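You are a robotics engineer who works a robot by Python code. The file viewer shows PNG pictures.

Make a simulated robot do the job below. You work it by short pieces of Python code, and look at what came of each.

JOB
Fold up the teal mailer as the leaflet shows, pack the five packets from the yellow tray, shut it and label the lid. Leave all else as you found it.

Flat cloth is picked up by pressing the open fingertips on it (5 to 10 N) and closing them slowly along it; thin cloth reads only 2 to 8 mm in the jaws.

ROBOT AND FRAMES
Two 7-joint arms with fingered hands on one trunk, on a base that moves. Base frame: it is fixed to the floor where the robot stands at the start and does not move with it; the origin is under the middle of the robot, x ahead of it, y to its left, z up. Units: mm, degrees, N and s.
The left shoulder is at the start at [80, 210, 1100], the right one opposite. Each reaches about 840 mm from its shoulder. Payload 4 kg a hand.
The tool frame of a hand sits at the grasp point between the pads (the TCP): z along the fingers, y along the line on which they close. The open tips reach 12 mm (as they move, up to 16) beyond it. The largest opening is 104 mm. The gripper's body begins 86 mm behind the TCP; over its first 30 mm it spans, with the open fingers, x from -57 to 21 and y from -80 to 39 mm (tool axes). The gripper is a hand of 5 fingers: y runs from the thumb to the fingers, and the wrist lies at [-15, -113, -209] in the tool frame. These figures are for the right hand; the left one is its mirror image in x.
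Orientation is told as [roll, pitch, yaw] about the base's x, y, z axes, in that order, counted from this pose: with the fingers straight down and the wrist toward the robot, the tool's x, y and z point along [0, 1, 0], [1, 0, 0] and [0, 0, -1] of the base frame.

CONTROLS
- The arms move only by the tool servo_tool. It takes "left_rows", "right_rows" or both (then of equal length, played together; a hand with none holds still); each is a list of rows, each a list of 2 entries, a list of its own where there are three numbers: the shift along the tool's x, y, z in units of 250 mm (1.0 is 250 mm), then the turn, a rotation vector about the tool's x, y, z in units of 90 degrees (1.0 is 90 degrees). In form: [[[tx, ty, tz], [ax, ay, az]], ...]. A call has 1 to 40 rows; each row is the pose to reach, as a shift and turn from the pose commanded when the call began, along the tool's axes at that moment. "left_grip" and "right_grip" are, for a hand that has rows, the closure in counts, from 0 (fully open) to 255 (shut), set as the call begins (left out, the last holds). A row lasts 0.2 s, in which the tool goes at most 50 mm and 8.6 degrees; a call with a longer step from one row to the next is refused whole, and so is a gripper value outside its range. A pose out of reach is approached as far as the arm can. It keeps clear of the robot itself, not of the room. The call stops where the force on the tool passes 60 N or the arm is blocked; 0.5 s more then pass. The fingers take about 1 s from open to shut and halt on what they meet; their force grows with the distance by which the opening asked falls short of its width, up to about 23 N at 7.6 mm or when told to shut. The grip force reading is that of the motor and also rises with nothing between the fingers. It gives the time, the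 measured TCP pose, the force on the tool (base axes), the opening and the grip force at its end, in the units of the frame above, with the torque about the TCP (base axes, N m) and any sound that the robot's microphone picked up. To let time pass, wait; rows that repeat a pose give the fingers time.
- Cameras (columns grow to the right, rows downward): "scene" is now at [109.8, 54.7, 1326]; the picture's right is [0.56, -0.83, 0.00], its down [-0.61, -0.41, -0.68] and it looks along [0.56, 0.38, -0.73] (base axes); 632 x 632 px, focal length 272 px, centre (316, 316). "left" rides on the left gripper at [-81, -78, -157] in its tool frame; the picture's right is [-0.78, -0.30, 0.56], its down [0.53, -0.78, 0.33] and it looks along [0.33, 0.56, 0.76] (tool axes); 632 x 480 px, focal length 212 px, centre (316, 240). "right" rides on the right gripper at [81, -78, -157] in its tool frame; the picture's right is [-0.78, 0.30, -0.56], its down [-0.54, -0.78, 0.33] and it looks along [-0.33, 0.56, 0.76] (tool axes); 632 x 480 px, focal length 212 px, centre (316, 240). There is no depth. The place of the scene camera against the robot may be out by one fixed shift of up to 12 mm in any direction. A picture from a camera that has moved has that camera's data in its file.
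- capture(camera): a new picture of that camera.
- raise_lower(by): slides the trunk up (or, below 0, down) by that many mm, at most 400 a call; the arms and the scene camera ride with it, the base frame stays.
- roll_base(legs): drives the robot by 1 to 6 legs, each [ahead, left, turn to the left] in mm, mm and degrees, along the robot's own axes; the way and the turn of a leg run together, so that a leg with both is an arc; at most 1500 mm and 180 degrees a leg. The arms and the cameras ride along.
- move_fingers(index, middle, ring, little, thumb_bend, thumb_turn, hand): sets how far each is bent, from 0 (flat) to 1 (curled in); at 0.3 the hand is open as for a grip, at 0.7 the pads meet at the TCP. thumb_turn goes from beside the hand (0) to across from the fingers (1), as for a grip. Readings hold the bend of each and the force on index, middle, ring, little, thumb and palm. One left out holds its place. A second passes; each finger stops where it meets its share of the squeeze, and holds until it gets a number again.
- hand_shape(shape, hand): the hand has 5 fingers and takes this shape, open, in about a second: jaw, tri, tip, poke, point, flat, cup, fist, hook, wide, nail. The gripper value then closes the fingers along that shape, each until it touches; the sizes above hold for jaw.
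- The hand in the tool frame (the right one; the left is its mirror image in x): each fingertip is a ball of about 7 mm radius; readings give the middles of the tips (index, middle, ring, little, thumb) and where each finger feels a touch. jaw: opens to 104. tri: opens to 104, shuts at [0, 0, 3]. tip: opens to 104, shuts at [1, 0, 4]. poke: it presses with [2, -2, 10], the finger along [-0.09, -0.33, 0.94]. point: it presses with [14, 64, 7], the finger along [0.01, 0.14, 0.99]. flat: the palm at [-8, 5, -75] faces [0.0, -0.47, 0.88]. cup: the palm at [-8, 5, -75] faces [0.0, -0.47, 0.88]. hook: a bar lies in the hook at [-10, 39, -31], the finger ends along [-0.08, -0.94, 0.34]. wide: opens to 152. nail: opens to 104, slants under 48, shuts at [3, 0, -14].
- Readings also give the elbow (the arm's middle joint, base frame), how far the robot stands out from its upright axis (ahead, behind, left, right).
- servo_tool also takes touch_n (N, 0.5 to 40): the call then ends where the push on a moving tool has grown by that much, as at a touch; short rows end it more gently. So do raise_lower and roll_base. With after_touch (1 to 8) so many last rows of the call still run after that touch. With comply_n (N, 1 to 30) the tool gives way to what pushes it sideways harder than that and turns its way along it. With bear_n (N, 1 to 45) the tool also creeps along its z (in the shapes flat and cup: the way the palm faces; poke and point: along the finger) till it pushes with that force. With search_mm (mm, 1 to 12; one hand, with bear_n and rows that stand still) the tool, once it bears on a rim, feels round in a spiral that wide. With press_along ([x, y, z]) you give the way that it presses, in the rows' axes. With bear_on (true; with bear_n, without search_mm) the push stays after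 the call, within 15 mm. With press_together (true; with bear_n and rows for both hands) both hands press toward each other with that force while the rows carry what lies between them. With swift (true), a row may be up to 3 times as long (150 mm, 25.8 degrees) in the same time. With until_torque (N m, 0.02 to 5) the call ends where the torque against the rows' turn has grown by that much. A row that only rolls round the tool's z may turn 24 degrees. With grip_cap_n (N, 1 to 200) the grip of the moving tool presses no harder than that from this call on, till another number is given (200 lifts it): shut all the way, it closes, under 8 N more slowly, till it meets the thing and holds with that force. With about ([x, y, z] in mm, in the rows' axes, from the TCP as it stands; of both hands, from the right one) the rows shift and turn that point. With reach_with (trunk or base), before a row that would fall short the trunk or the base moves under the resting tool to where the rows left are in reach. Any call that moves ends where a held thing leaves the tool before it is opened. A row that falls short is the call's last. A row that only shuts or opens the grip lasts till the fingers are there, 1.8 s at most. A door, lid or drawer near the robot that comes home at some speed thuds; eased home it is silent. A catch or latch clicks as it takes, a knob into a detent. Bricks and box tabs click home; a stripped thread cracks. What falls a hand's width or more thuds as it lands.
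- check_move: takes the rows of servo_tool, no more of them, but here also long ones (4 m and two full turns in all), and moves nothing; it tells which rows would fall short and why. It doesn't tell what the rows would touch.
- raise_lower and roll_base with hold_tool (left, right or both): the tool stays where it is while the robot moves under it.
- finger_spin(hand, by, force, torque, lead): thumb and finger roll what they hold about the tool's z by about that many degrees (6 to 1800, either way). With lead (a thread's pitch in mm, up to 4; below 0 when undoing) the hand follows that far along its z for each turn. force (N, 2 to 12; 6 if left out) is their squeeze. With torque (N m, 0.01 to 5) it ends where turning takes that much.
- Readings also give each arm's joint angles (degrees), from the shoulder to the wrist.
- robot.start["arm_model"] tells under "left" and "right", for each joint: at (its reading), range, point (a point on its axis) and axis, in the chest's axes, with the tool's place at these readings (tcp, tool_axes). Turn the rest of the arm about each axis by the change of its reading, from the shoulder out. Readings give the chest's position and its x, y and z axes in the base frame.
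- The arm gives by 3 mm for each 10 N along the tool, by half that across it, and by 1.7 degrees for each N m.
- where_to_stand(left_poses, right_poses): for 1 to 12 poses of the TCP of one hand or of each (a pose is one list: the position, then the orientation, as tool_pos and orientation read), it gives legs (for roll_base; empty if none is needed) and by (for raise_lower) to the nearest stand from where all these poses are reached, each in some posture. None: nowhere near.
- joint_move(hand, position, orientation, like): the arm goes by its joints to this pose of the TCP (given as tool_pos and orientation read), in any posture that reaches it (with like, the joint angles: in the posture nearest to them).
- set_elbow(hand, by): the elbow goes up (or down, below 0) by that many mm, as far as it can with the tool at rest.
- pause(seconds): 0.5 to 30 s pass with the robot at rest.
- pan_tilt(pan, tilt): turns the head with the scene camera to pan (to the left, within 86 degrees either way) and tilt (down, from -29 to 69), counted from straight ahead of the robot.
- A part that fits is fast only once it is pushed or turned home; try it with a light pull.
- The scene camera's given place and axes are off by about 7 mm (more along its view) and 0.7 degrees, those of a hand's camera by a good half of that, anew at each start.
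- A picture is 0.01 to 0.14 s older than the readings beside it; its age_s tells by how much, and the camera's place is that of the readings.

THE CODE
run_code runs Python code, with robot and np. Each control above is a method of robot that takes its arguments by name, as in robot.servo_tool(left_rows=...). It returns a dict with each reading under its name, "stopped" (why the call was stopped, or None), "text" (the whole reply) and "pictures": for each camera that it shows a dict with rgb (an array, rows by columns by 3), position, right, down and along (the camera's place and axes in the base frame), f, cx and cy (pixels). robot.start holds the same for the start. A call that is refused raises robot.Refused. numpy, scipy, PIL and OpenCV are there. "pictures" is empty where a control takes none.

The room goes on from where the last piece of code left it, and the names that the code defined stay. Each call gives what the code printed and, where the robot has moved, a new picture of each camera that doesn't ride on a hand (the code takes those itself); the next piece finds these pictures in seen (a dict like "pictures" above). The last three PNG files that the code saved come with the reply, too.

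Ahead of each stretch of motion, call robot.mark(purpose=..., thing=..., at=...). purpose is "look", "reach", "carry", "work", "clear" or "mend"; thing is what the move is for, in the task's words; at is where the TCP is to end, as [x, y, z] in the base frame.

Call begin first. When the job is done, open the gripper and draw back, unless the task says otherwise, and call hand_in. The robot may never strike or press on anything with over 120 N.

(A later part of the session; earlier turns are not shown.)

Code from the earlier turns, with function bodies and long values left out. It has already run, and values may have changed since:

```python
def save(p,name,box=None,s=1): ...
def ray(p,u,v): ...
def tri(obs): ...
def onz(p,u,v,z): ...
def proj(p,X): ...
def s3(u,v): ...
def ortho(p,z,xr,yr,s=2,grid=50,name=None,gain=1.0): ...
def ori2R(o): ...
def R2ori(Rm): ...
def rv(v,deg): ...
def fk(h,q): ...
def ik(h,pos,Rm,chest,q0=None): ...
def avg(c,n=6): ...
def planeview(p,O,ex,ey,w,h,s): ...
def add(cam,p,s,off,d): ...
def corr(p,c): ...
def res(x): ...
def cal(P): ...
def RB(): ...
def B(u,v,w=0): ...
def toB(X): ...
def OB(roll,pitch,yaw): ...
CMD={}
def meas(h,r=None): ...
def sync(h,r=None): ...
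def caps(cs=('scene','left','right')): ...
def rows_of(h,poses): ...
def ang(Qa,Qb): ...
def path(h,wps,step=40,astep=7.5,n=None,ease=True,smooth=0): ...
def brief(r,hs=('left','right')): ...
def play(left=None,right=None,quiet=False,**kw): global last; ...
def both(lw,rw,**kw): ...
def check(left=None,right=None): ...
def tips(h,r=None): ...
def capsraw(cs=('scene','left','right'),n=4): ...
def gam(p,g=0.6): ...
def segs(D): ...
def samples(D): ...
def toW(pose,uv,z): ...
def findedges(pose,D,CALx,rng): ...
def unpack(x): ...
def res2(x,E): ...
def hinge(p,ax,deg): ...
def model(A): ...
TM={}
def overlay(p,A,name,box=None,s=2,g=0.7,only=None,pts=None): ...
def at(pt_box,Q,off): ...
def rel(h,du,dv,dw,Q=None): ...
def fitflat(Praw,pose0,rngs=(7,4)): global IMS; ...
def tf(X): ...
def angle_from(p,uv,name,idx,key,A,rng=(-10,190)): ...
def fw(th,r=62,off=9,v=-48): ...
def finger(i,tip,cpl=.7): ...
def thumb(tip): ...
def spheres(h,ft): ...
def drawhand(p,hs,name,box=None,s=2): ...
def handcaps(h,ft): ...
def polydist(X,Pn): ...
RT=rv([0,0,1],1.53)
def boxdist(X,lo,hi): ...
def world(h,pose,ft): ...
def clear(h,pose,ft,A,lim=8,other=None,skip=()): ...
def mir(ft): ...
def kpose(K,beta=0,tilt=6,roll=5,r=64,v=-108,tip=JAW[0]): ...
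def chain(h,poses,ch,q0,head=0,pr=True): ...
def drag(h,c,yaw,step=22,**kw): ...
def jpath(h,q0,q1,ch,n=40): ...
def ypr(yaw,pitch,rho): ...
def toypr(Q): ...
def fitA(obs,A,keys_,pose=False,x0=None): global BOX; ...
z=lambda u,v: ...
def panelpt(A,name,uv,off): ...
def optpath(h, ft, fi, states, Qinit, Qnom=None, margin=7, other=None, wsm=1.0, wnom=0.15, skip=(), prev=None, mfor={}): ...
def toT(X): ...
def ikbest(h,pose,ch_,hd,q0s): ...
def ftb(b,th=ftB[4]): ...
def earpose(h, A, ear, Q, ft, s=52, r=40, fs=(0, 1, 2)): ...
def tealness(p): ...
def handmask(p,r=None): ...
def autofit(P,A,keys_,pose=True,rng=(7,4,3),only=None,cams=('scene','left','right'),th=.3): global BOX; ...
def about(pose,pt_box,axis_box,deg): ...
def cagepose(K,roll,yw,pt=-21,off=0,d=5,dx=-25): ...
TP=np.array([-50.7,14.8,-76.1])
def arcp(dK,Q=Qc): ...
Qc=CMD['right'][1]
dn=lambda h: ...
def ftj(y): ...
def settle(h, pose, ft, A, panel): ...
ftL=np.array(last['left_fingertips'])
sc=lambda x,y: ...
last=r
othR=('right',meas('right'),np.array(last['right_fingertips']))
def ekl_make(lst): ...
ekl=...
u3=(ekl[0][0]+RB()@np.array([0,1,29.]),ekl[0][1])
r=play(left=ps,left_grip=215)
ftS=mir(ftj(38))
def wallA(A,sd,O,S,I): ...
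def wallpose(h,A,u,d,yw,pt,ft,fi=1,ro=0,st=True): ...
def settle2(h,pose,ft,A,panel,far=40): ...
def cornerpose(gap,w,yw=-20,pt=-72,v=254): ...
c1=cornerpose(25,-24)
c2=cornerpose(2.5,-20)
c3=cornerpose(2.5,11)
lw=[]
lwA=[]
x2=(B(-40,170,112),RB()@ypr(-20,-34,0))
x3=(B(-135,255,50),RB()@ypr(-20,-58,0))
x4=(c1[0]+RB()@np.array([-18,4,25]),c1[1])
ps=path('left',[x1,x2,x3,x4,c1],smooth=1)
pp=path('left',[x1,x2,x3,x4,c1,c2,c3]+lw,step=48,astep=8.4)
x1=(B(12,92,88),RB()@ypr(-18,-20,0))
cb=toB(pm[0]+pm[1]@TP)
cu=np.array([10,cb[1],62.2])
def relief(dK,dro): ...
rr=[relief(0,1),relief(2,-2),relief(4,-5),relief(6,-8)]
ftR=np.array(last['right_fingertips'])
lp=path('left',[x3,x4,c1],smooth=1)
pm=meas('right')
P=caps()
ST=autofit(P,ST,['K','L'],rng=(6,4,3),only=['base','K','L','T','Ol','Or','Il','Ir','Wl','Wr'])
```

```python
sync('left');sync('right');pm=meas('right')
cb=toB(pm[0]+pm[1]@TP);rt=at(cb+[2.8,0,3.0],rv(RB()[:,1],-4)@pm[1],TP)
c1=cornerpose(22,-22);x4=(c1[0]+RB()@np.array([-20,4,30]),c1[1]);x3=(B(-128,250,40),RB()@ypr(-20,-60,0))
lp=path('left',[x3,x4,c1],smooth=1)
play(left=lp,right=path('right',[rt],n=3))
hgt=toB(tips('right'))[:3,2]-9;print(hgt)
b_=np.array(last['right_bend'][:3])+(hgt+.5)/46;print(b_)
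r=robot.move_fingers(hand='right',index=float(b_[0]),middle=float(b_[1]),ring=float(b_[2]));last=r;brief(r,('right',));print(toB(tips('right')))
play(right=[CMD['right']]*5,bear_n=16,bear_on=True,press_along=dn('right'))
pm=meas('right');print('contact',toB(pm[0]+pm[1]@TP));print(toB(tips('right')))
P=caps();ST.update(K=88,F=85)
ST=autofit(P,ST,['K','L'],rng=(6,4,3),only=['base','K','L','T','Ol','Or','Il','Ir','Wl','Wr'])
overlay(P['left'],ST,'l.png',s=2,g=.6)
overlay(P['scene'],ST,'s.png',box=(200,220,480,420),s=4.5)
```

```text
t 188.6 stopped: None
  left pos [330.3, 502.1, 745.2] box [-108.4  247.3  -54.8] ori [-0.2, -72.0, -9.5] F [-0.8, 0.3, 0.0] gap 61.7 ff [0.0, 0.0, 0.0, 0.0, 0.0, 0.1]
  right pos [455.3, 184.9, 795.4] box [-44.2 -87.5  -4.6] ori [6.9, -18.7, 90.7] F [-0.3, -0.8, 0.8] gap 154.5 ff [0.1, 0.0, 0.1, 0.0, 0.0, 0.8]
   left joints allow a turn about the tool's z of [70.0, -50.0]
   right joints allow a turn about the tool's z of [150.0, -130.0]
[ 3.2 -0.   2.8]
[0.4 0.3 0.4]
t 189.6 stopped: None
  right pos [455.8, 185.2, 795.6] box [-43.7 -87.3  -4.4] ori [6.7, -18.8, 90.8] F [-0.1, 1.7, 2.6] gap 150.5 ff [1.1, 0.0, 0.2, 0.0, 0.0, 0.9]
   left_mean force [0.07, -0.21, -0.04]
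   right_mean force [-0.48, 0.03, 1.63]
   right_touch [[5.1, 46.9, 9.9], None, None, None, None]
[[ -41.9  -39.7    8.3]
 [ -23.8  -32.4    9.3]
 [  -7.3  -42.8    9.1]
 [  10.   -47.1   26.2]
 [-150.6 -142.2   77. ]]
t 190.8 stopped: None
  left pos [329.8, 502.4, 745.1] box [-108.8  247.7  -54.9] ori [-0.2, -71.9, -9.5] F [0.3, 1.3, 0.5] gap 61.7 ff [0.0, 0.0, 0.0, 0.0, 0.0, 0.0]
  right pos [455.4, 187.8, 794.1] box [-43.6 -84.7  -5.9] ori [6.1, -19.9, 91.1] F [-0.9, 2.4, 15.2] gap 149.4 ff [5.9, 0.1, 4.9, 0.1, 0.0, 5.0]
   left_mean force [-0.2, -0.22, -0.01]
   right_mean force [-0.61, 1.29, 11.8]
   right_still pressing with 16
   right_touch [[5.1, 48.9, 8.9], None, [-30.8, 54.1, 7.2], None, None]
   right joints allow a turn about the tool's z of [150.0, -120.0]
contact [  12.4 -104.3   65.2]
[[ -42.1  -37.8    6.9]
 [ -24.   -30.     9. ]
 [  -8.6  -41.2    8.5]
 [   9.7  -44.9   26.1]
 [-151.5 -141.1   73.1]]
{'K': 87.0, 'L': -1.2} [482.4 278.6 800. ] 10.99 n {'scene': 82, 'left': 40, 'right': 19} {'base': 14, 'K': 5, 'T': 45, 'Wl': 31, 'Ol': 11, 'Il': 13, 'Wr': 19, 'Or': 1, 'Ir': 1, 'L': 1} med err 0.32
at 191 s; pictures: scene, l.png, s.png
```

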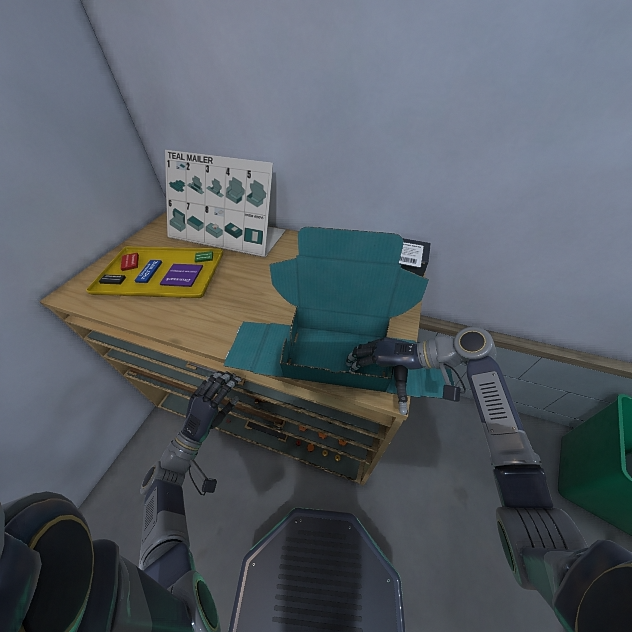

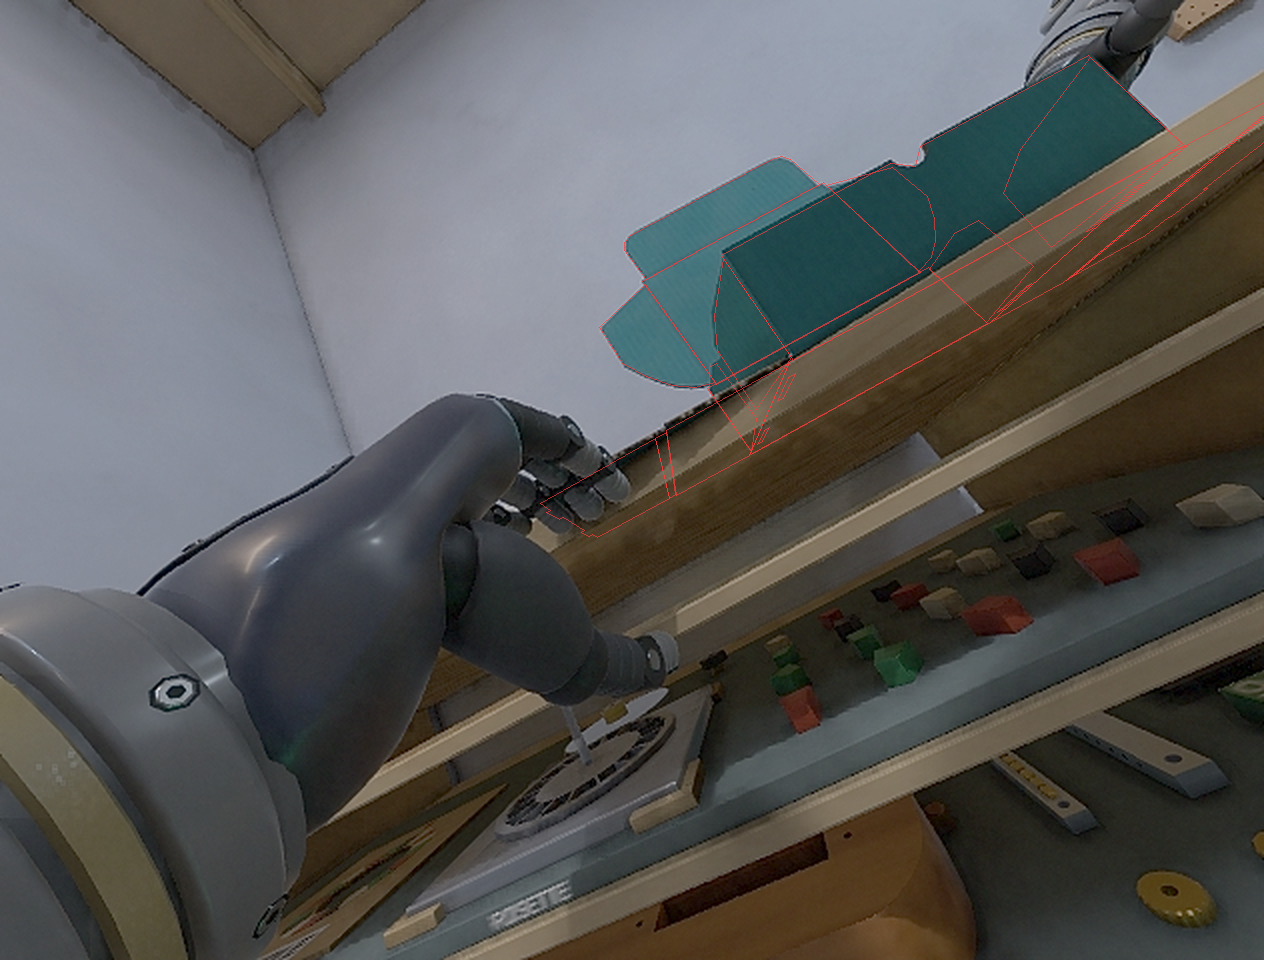

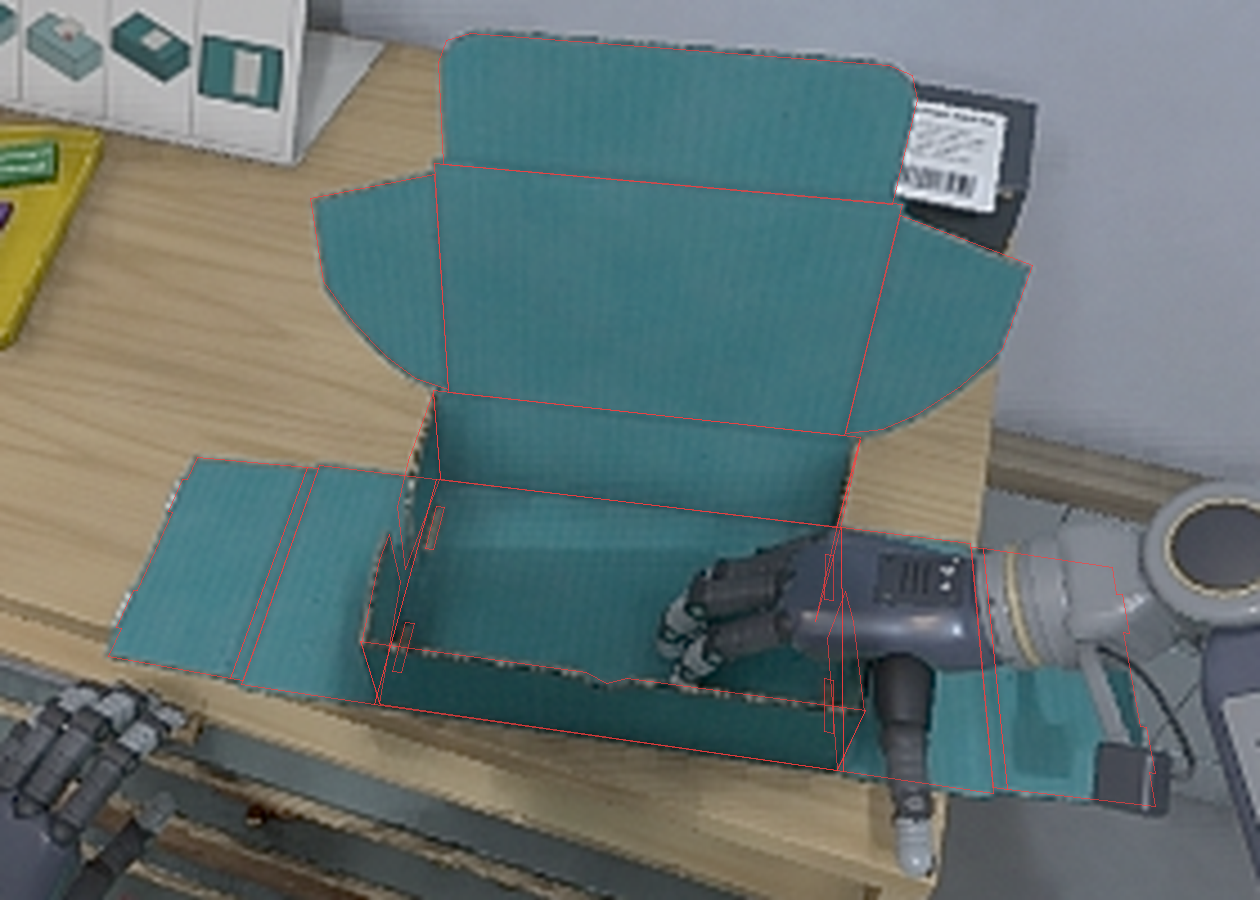

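```python
ftS=np.array(last['left_fingertips']);sync('left')
print(toT(B(-73.5,278)))
c2=cornerpose(2.5,-23);c3=cornerpose(2,11)
robot.mark(purpose='work',thing="teal mailer's left side wall",at=[float(x) for x in lw[-1][0]])
play(left=path('left',[c2,c3],step=11))
print(toB(tips('left')))
P=caps();A=wallA(ST,'l',6,3,3)
A=autofit(P,A,['Ol','Il'],pose=False,rng=(9,5,3),only=['Ol','Il'],cams=('scene','left'))
overlay(P['left'],A,'l.png',s=2,g=.6)
overlay(P['scene'],A,'s.png',box=(170,260,370,420),s=6)
```

```text
[-18.1 449.5 800. ]
t 192.6 stopped: None
  left pos [348.0, 505.5, 773.8] box [-88.7 248.3 -26.2] ori [-0.5, -71.9, -8.2] F [-0.5, -0.6, -0.5] gap 62.1 ff [0.1, 1.0, 0.1, 0.1, 0.0, 0.1]
  right pos [455.5, 187.7, 794.1] box [-43.7 -84.2  -5.9] ori [6.1, -19.9, 91.1] F [-0.9, 2.9, 15.0] gap 149.4 ff [5.9, 0.0, 4.9, 0.1, 0.1, 4.6]
   left_touch [None, [10.2, 58.0, -7.5], None, None, None]
   right_still pressing with 16
   right_touch [[5.6, 48.0, 9.1], None, [-31.3, 53.6, 7.3], None, None]
   left joints allow a turn about the tool's z of [80.0, -120.0]
[[-75.5 237.    9.5]
 [-69.7 253.6   8.8]
 [-67.3 270.6   9.5]
 [-72.5 287.9  16.6]
 [-96.8 251.4 -63.6]]
{'Ol': 10.6, 'Il': 3.1} [482.4 278.6 800. ] 10.99 n {'scene': 21, 'left': 5} {'Ol': 12, 'Il': 14} med err 0.24
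at 193 s; pictures: scene, l.png, s.png
```

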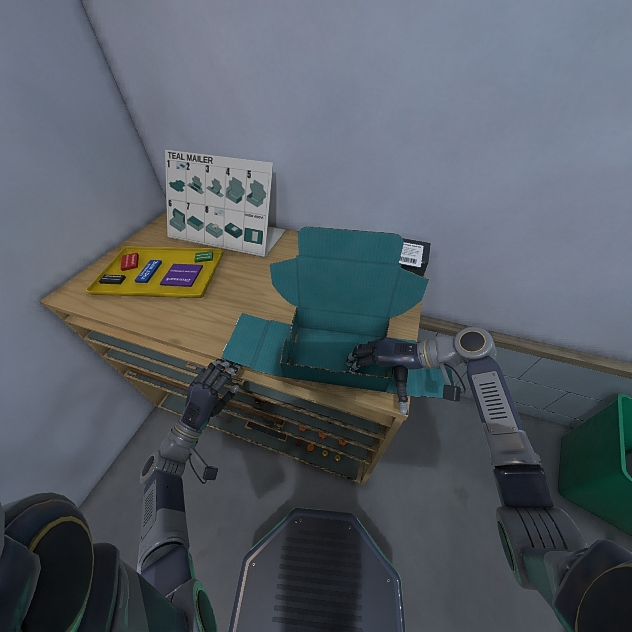

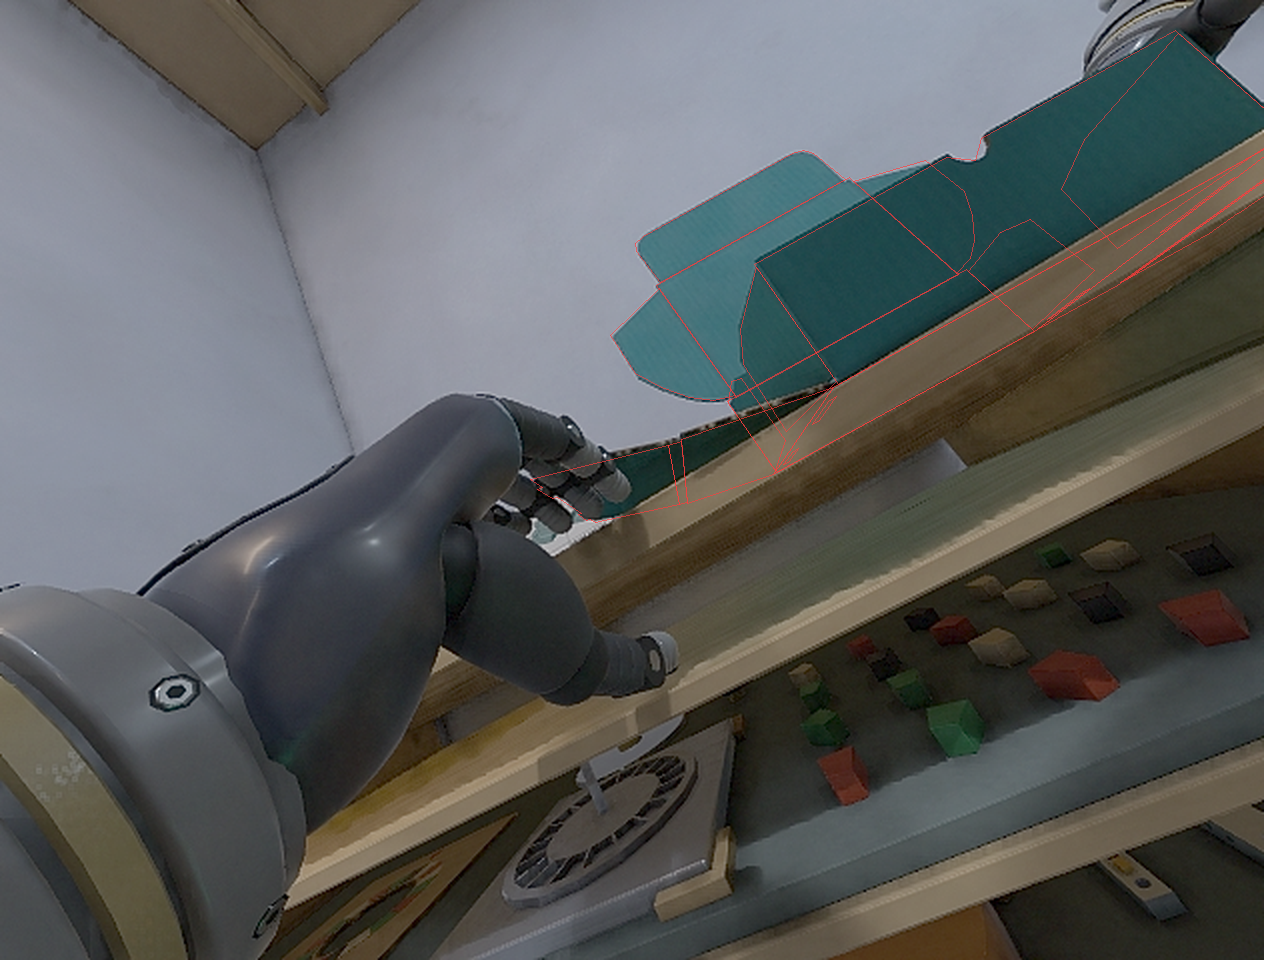

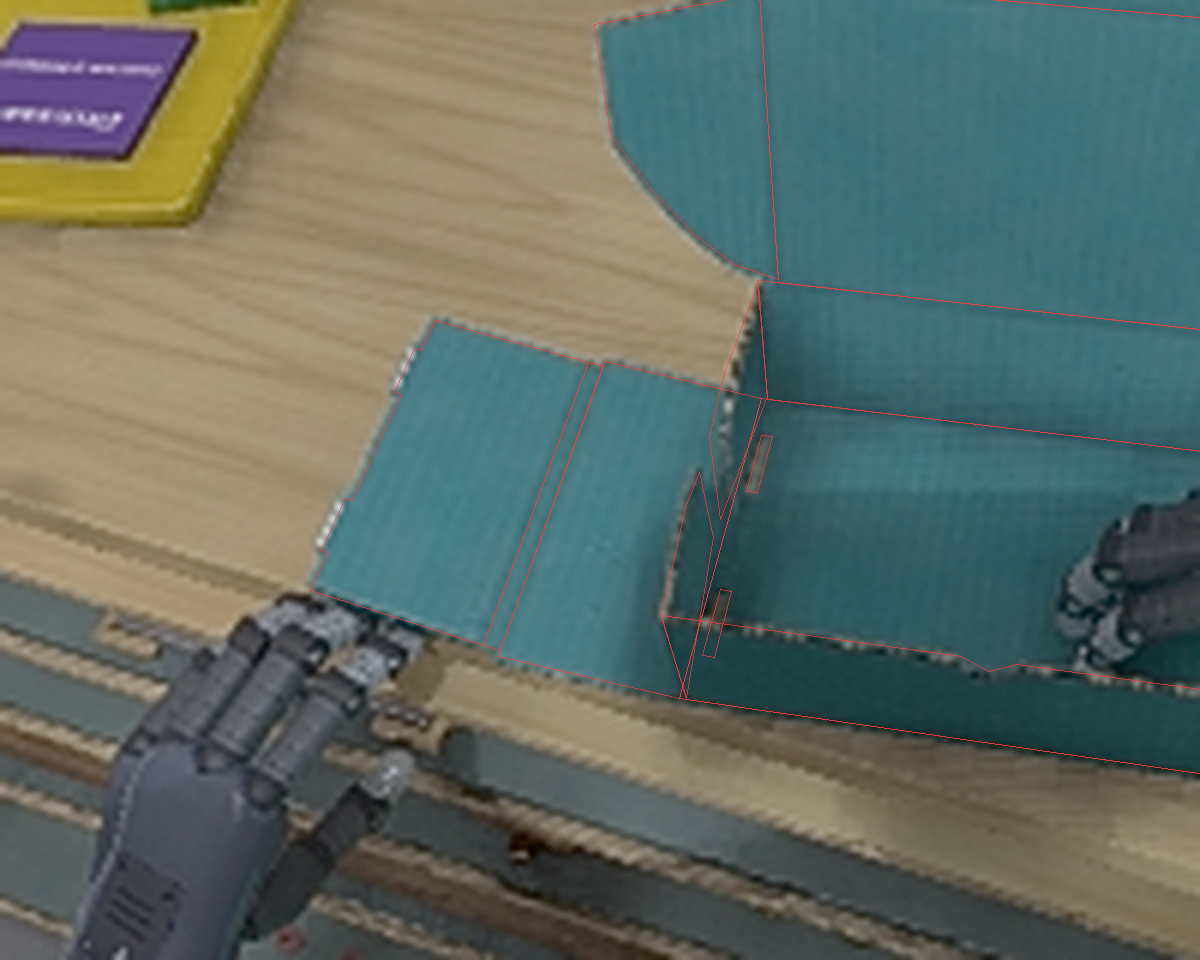

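```python
othR=('right',meas('right'),np.array(last['right_fingertips']));ST.update(EKl=87,EFl=86)
lw=[];lwA=[]
for O,u,d,yw,pt in[(17,-60,50,-27,-70),(27,-44,53,-42,-64),(40,-26,55,-60,-56),(55,-12,56,-76,-52),(70,-6,55,-84,-50),(84,-6,54,-88,-47)]:
    A=wallA(ST,'l',O,4,4);p_=wallpose('left',A,u,d,yw,pt,ftS);lw.append(p_);lwA.append(A)
    print(O,toB(p_[0]),toB(p_[0]+p_[1]@ftS[1]),[c for c in clear('left',p_,ftS,A,lim=14,other=othR) if c[2]!='Il'][:6])
r=play(left=path('left',lw,step=18,astep=5))
P=caps();A=lwA[-1]
overlay(P['left'],A,'l.png',s=2,g=.6)
overlay(P['scene'],A,'s.png',box=(200,260,400,420),s=6)
overlay(P['right'],A,'r.png',box=(270,40,450,220),s=6,g=.55)
```

```text
17 [-80.5 255.3  -9.4] [-60.  257.6  25.1] []
27 [-67.  260.5  15.5] [-44. 255.  48.] [(12, 't.2', 'table')]
40 [-48.3 254.7  51.8] [-26.  238.7  81.1] [(10, 't.2', 'table')]
55 [-29.5 231.8  84.6] [-12.  208.3 112.1] []
70 [-20.2 200.1 103.3] [ -6.  173.5 129.8] []
84 [-18.3 168.3 111.9] [ -6.  139.4 136.9] []
t 196.4 stopped: None
  left pos [429.1, 443.1, 911.2] box [-20.9 171.6 111.2] ori [0.2, -47.0, -77.0] F [0.0, 0.7, -1.1] gap 62.2 ff [0.8, 0.0, 0.0, 0.0, 0.0, 0.0]
  right pos [455.5, 187.8, 794.2] box [-43.7 -84.1  -5.8] ori [6.1, -19.9, 91.1] F [-1.3, 1.4, 14.7] gap 149.3 ff [6.3, 0.0, 4.9, 0.0, 0.0, 4.3]
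   left_touch [[-9.6, 39.0, 11.4], None, None, None, None]
   right_still pressing with 16
   right_touch [[4.6, 48.4, 8.9], None, [-30.9, 53.7, 7.2], None, None]
   left joints allow a turn about the tool's z of [70.0, -260.0]
at 196 s; pictures: scene, l.png, s.png, r.png
```

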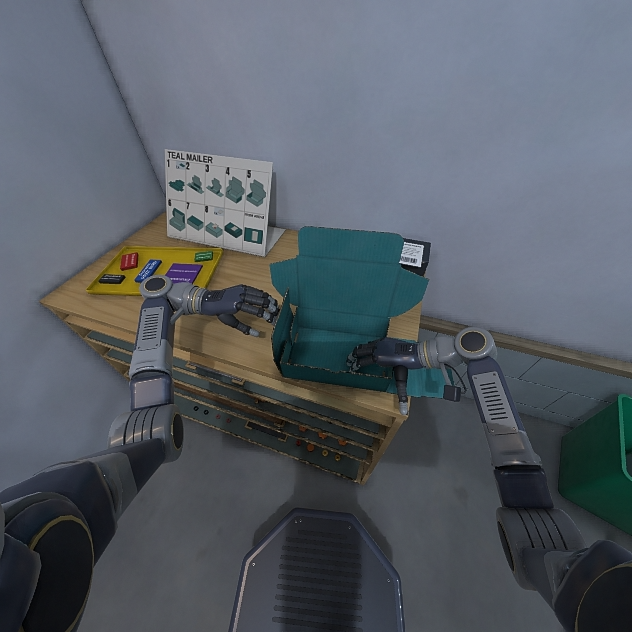

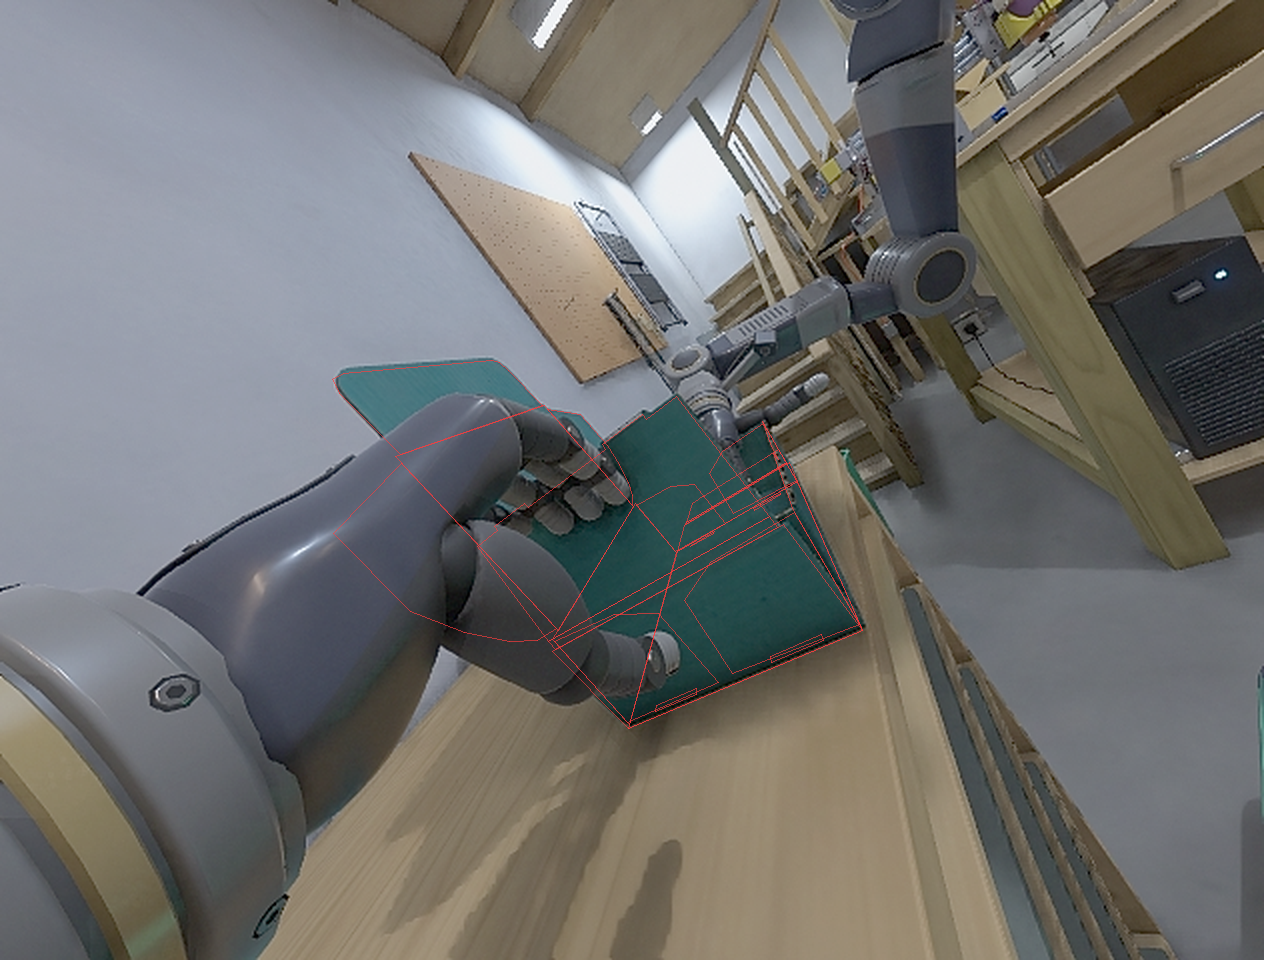

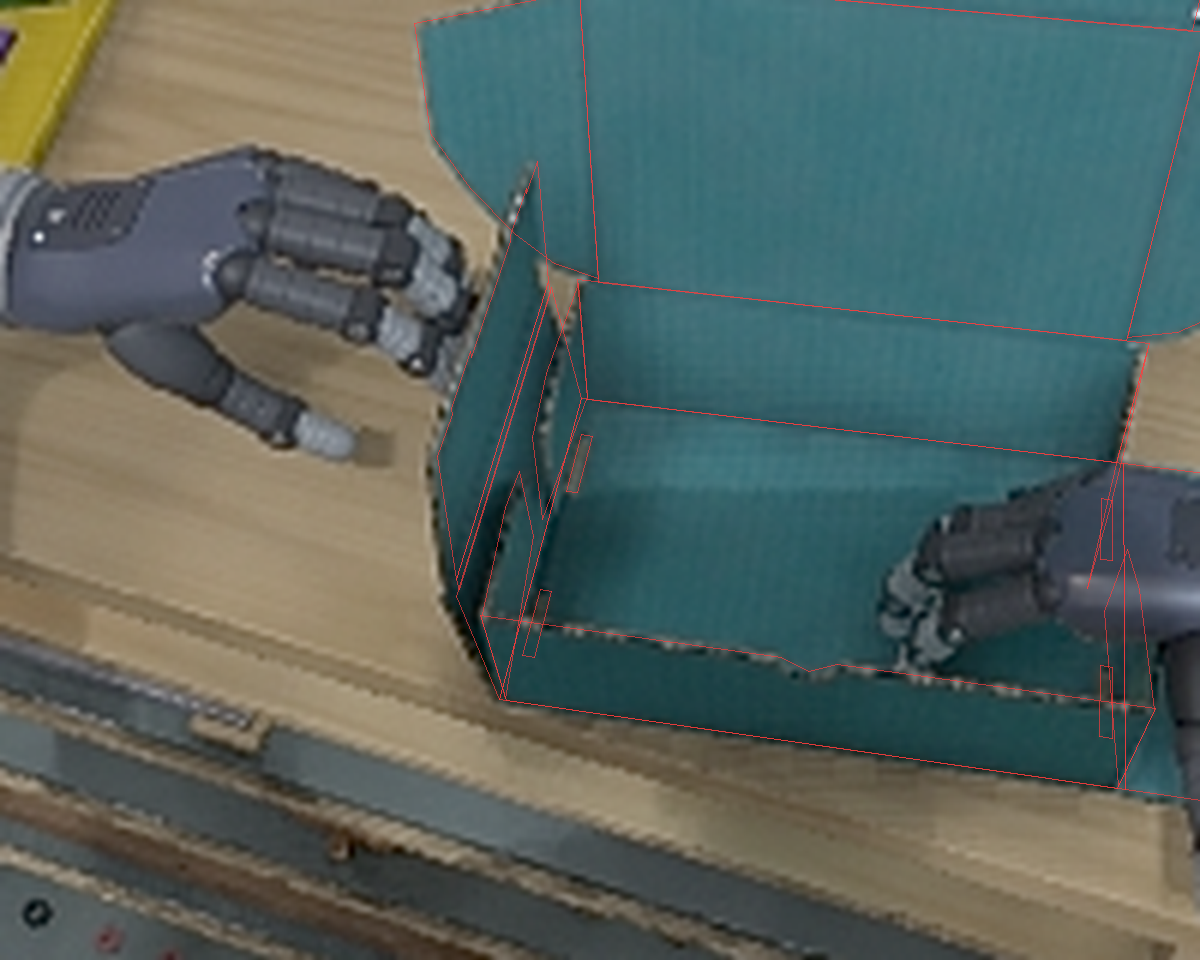

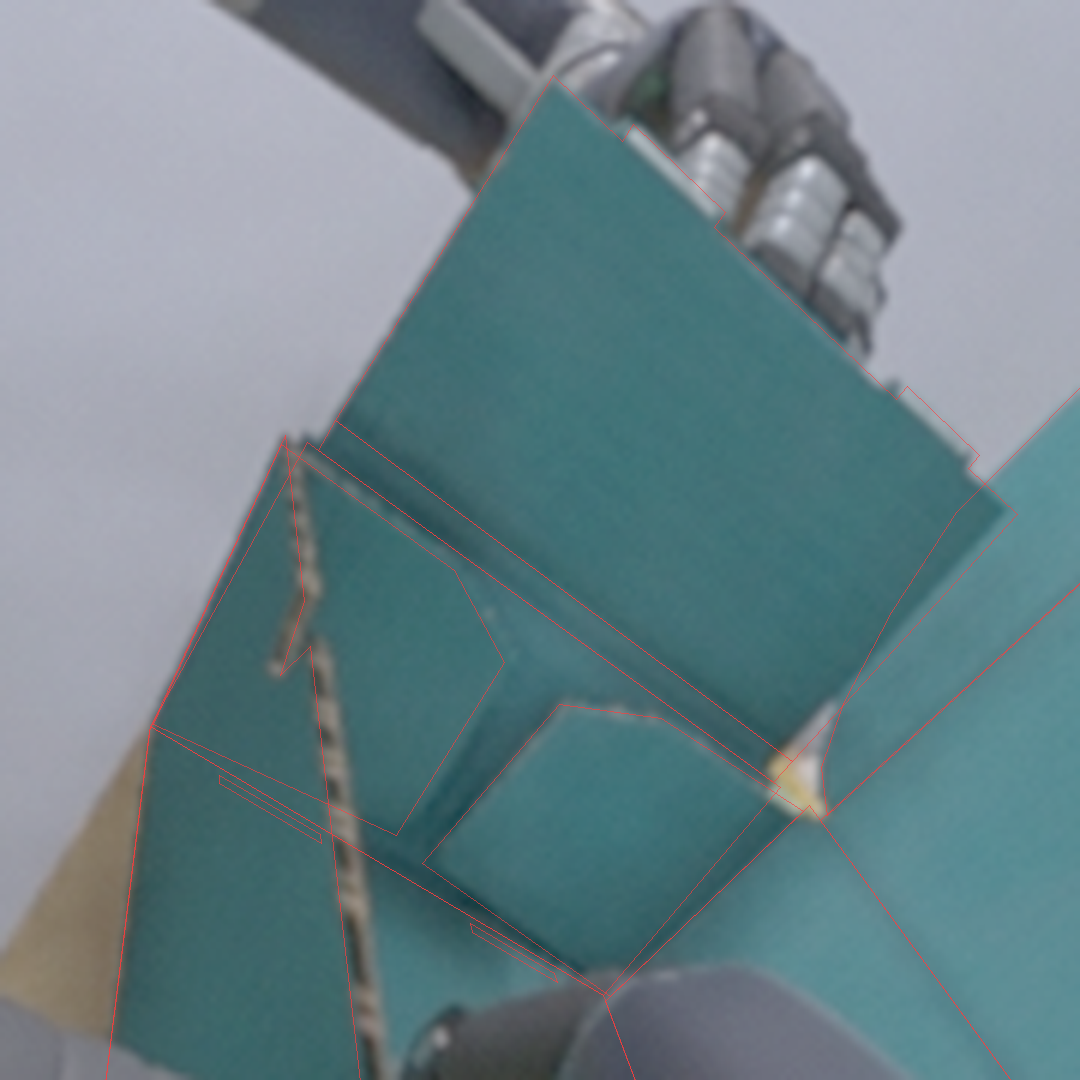

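```python
sync('left')
ro_=[];roA=[]
for O,S_,I_,d,pt in[(92,8,8,54,-46),(93,24,14,53,-42),(93,42,22,52,-36),(92,58,32,51,-28)]:
    A=wallA(ST,'l',O,S_,I_);p_=wallpose('left',A,-4,d,-90,pt,ftS);ro_.append(p_);roA.append(A)
    print(O,S_+I_,toB(p_[0]),toB(p_[0]+ftS[[1,4]]@p_[1].T).round(0).tolist(),[c for c in clear('left',p_,ftS,A,lim=12,other=othR) if not(c[2]=='Il' and c[1][0]=='f')][:6])
robot.mark(purpose='work',thing="teal mailer's left inner wall",at=[float(x) for x in B(-14,120,25)])
r=play(left=path('left',ro_,step=14,astep=5))
P=caps();A=roA[-1]
overlay(P['left'],A,'l.png',box=(220,150,500,400),s=4.5,g=.6)
overlay(P['scene'],A,'s.png',box=(240,280,380,400),s=8)
overlay(P['right'],A,'r.png',box=(270,40,450,220),s=6,g=.55)
```

```text
92 16 [-15.3 141.  112.2] [[-4.0, 111.0, 137.0], [-15.0, 165.0, 82.0]] []
93 38 [-15.3 119.7 105.2] [[-4.0, 88.0, 128.0], [-15.0, 146.0, 77.0]] []
93 64 [-15.3 104.   89.8] [[-4.0, 70.0, 109.0], [-15.0, 133.0, 65.0]] [(-2, 't.2', 'EFl'), (3, 't.2', 'Ol'), (8, 't.2', 'Sl')]
92 90 [-15.3  99.9  71.8] [[-4.0, 64.0, 86.0], [-15.0, 132.0, 51.0]] [(-3, 't.2', 'EFl'), (1, 't.2', 'Ol'), (11, 't.1', 'EFl')]
t 198.4 stopped: None
  left pos [450.5, 374.0, 872.2] box [-13.1  99.7  72.2] ori [0.1, -28.3, -79.0] F [-0.4, 0.0, 0.8] gap 63.6 ff [0.3, 1.5, 0.0, 0.0, 0.0, 0.0]
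  right pos [455.5, 187.8, 794.2] box [-43.7 -84.1  -5.8] ori [6.1, -19.9, 91.1] F [-0.2, 1.6, 14.0] gap 149.4 ff [6.2, 0.0, 4.9, 0.0, 0.0, 4.2]
   left_touch [None, [11.1, 39.0, 12.3], None, None, None]
   right_still pressing with 16
   right_touch [[5.1, 48.0, 8.8], None, [-31.1, 52.6, 6.8], None, None]
   left joints allow a turn about the tool's z of [100.0, -150.0]
at 198 s; pictures: scene, l.png, s.png, r.png
```

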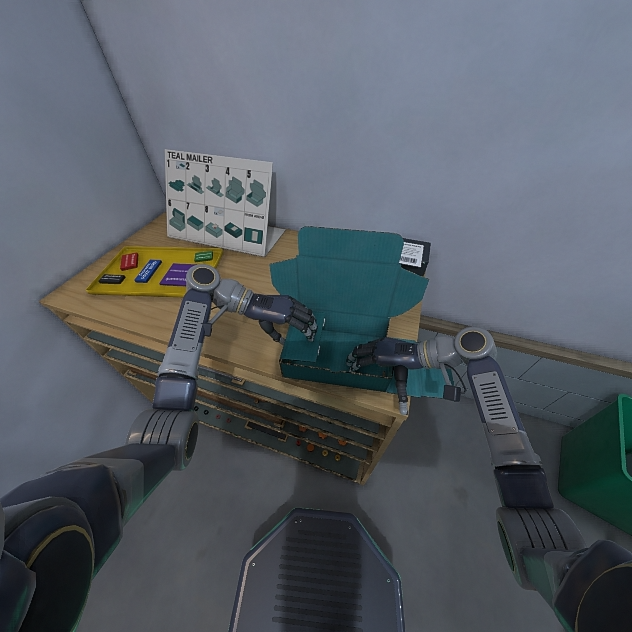

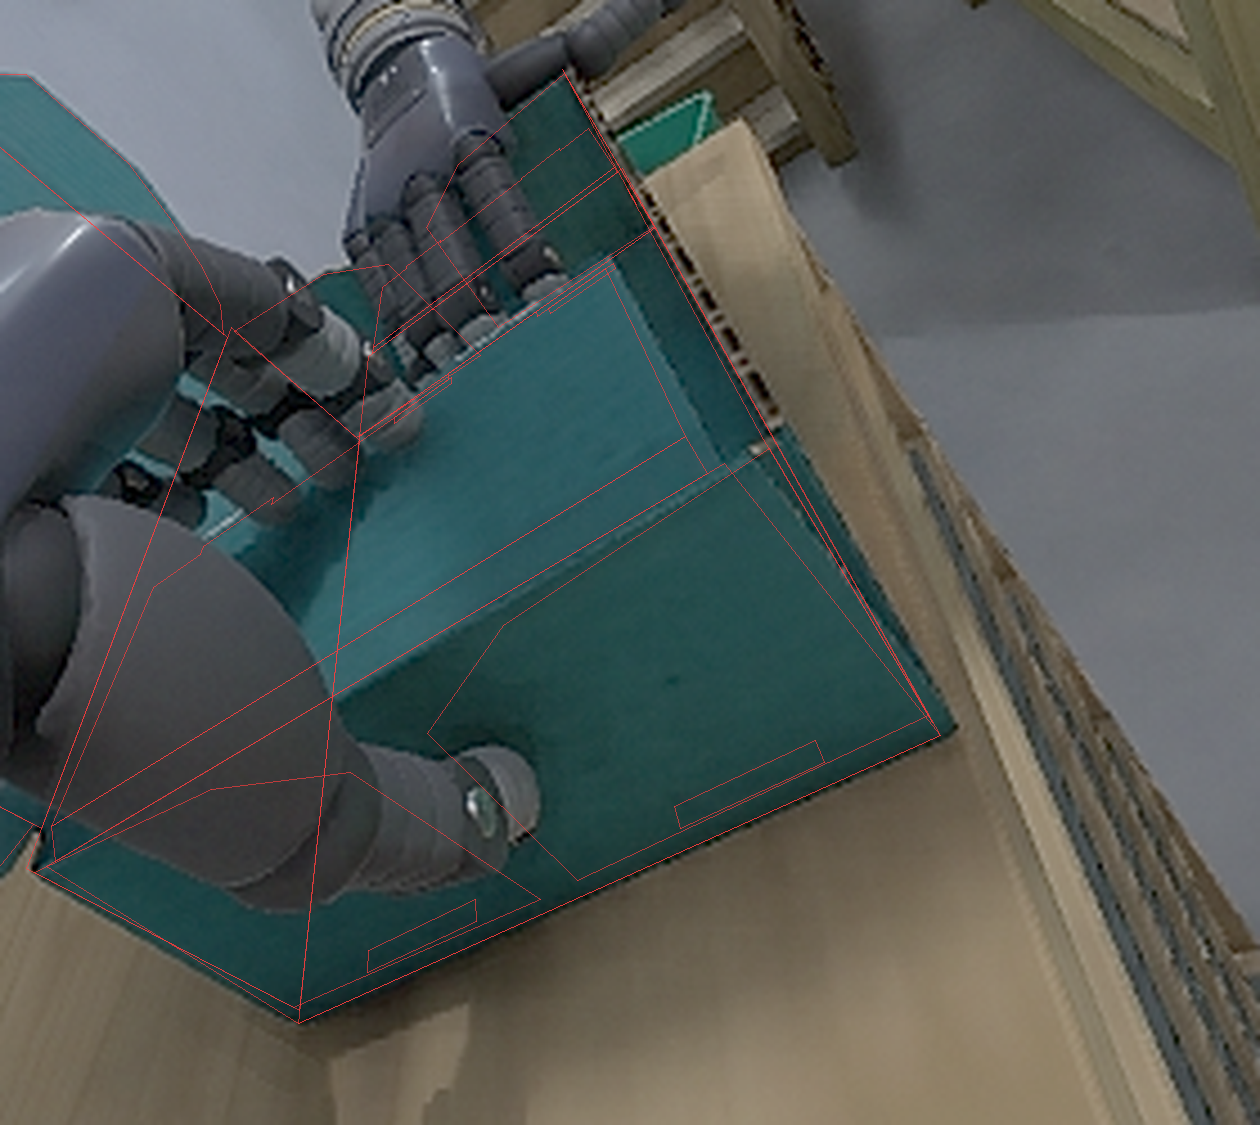

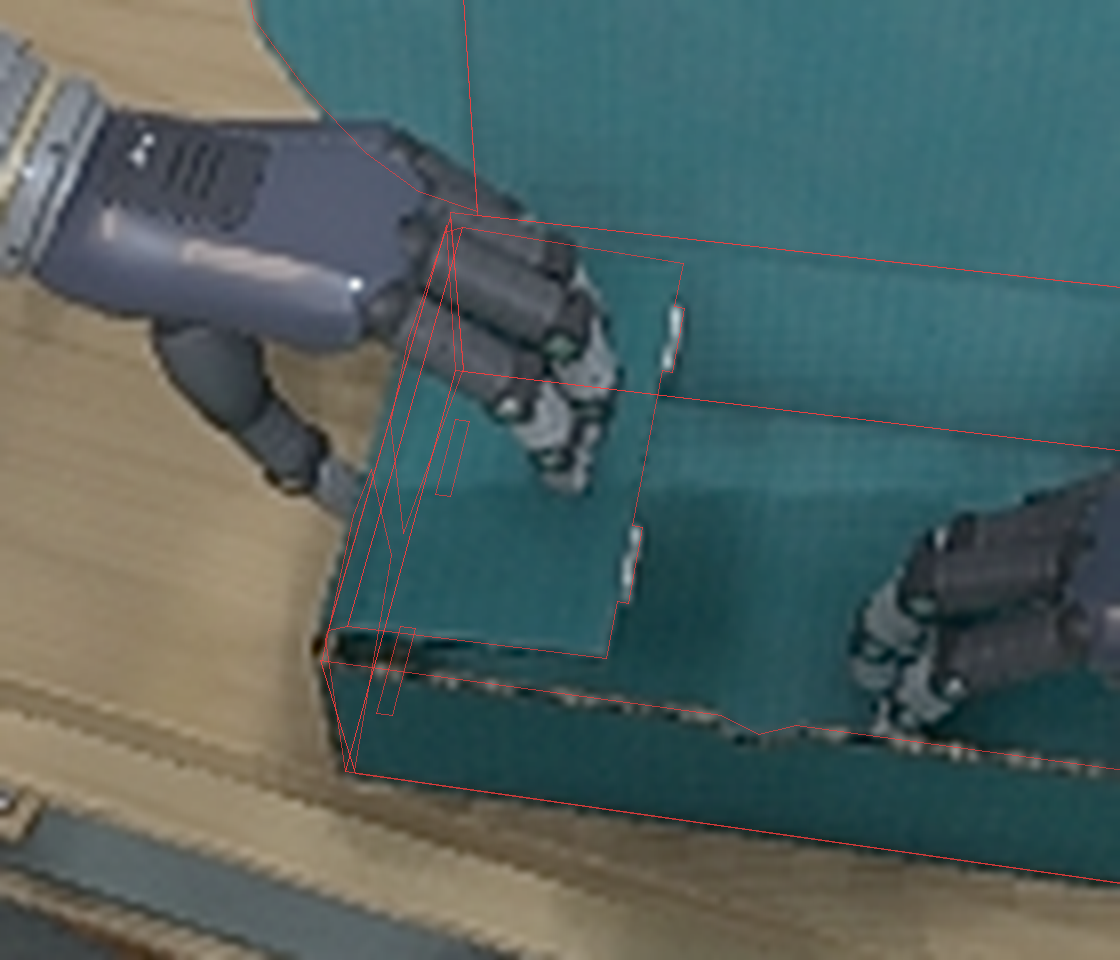

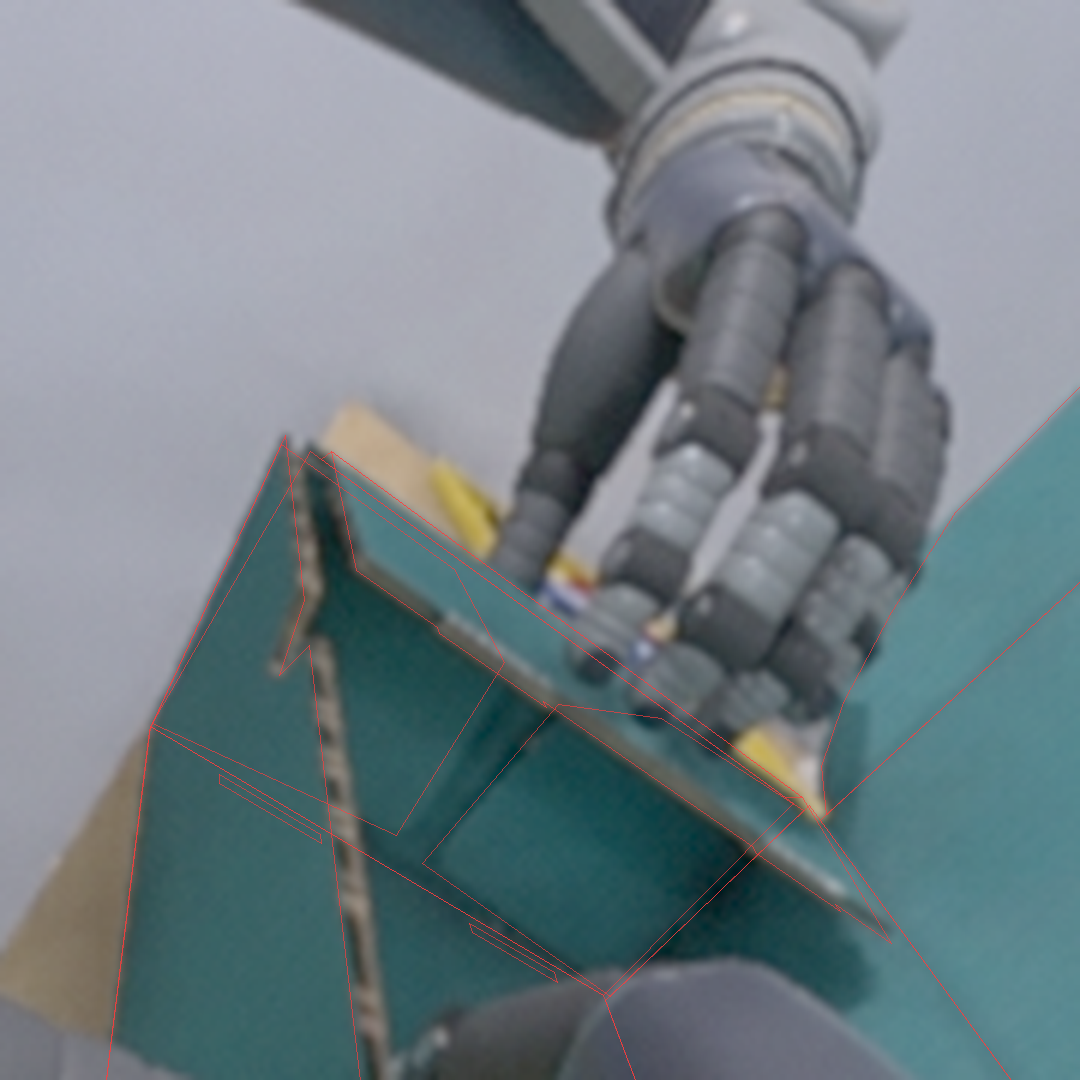

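```python
def sidep(h,v,w,pt,u=-13):
    sg=1 if h=='left' else -1;return (B(u,sg*v,w),RB()@ypr(-90*sg,pt,0))
sync('left')
rp=[sidep('left',100,56,-21),sidep('left',103.5,44,-14),sidep('left',110,35,-7),sidep('left',117,29,-1),sidep('left',120,28,1)]
ps=path('left',rp,n=12,ease=False,step=10,astep=20)
r=play(left=ps+[ps[-1]]*2,left_grip=255,grip_cap_n=5)
print(toB(tips('left')),r['left_grasp_force'])
P=caps();A=wallA(ST,'l',90,90,86)
overlay(P['left'],A,'l.png',box=(220,150,500,400),s=4.5,g=.6)
overlay(P['scene'],A,'s.png',box=(240,280,380,400),s=8)
overlay(P['right'],A,'r.png',box=(270,40,450,220),s=6,g=.55)
```

```text
t 201.2 stopped: stopped in row 12 (left hand): the held thing left the tool; the commanded pose is now the measured one
  left pos [447.1, 388.2, 832.9] box [-13.7 114.3  32.9] ori [-0.1, -3.1, -78.9] F [0.2, -0.5, 0.9] gap 32.1 ff [1.9, 0.0, 0.0, 0.1, 0.7, 0.0]
  right pos [455.6, 187.6, 794.1] box [-43.6 -84.3  -5.9] ori [6.1, -20.1, 91.1] F [-1.4, 2.5, 13.5] gap 149.4 ff [6.3, 0.1, 5.0, 0.0, 0.0, 3.6]
   left_touch [[-6.2, 16.2, 6.0], None, None, None, [0.0, -11.5, 1.7]]
   right_still pressing with 16
   right_touch [[5.1, 47.8, 9.0], None, [-31.0, 53.2, 7.2], None, None]
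   left joints allow a turn about the tool's z of [110.0, -270.0]
   stopped in row 12 (left hand) the held thing left the tool; the commanded pose is now the measured one
[[-19.4  90.9  30.1]
 [ -3.7  90.7  31.3]
 [ 15.5  86.4  33.9]
 [ 29.3  95.1  46.3]
 [-14.  133.2  29.5]] 4.8
at 201 s; pictures: scene, l.png, s.png, r.png
```

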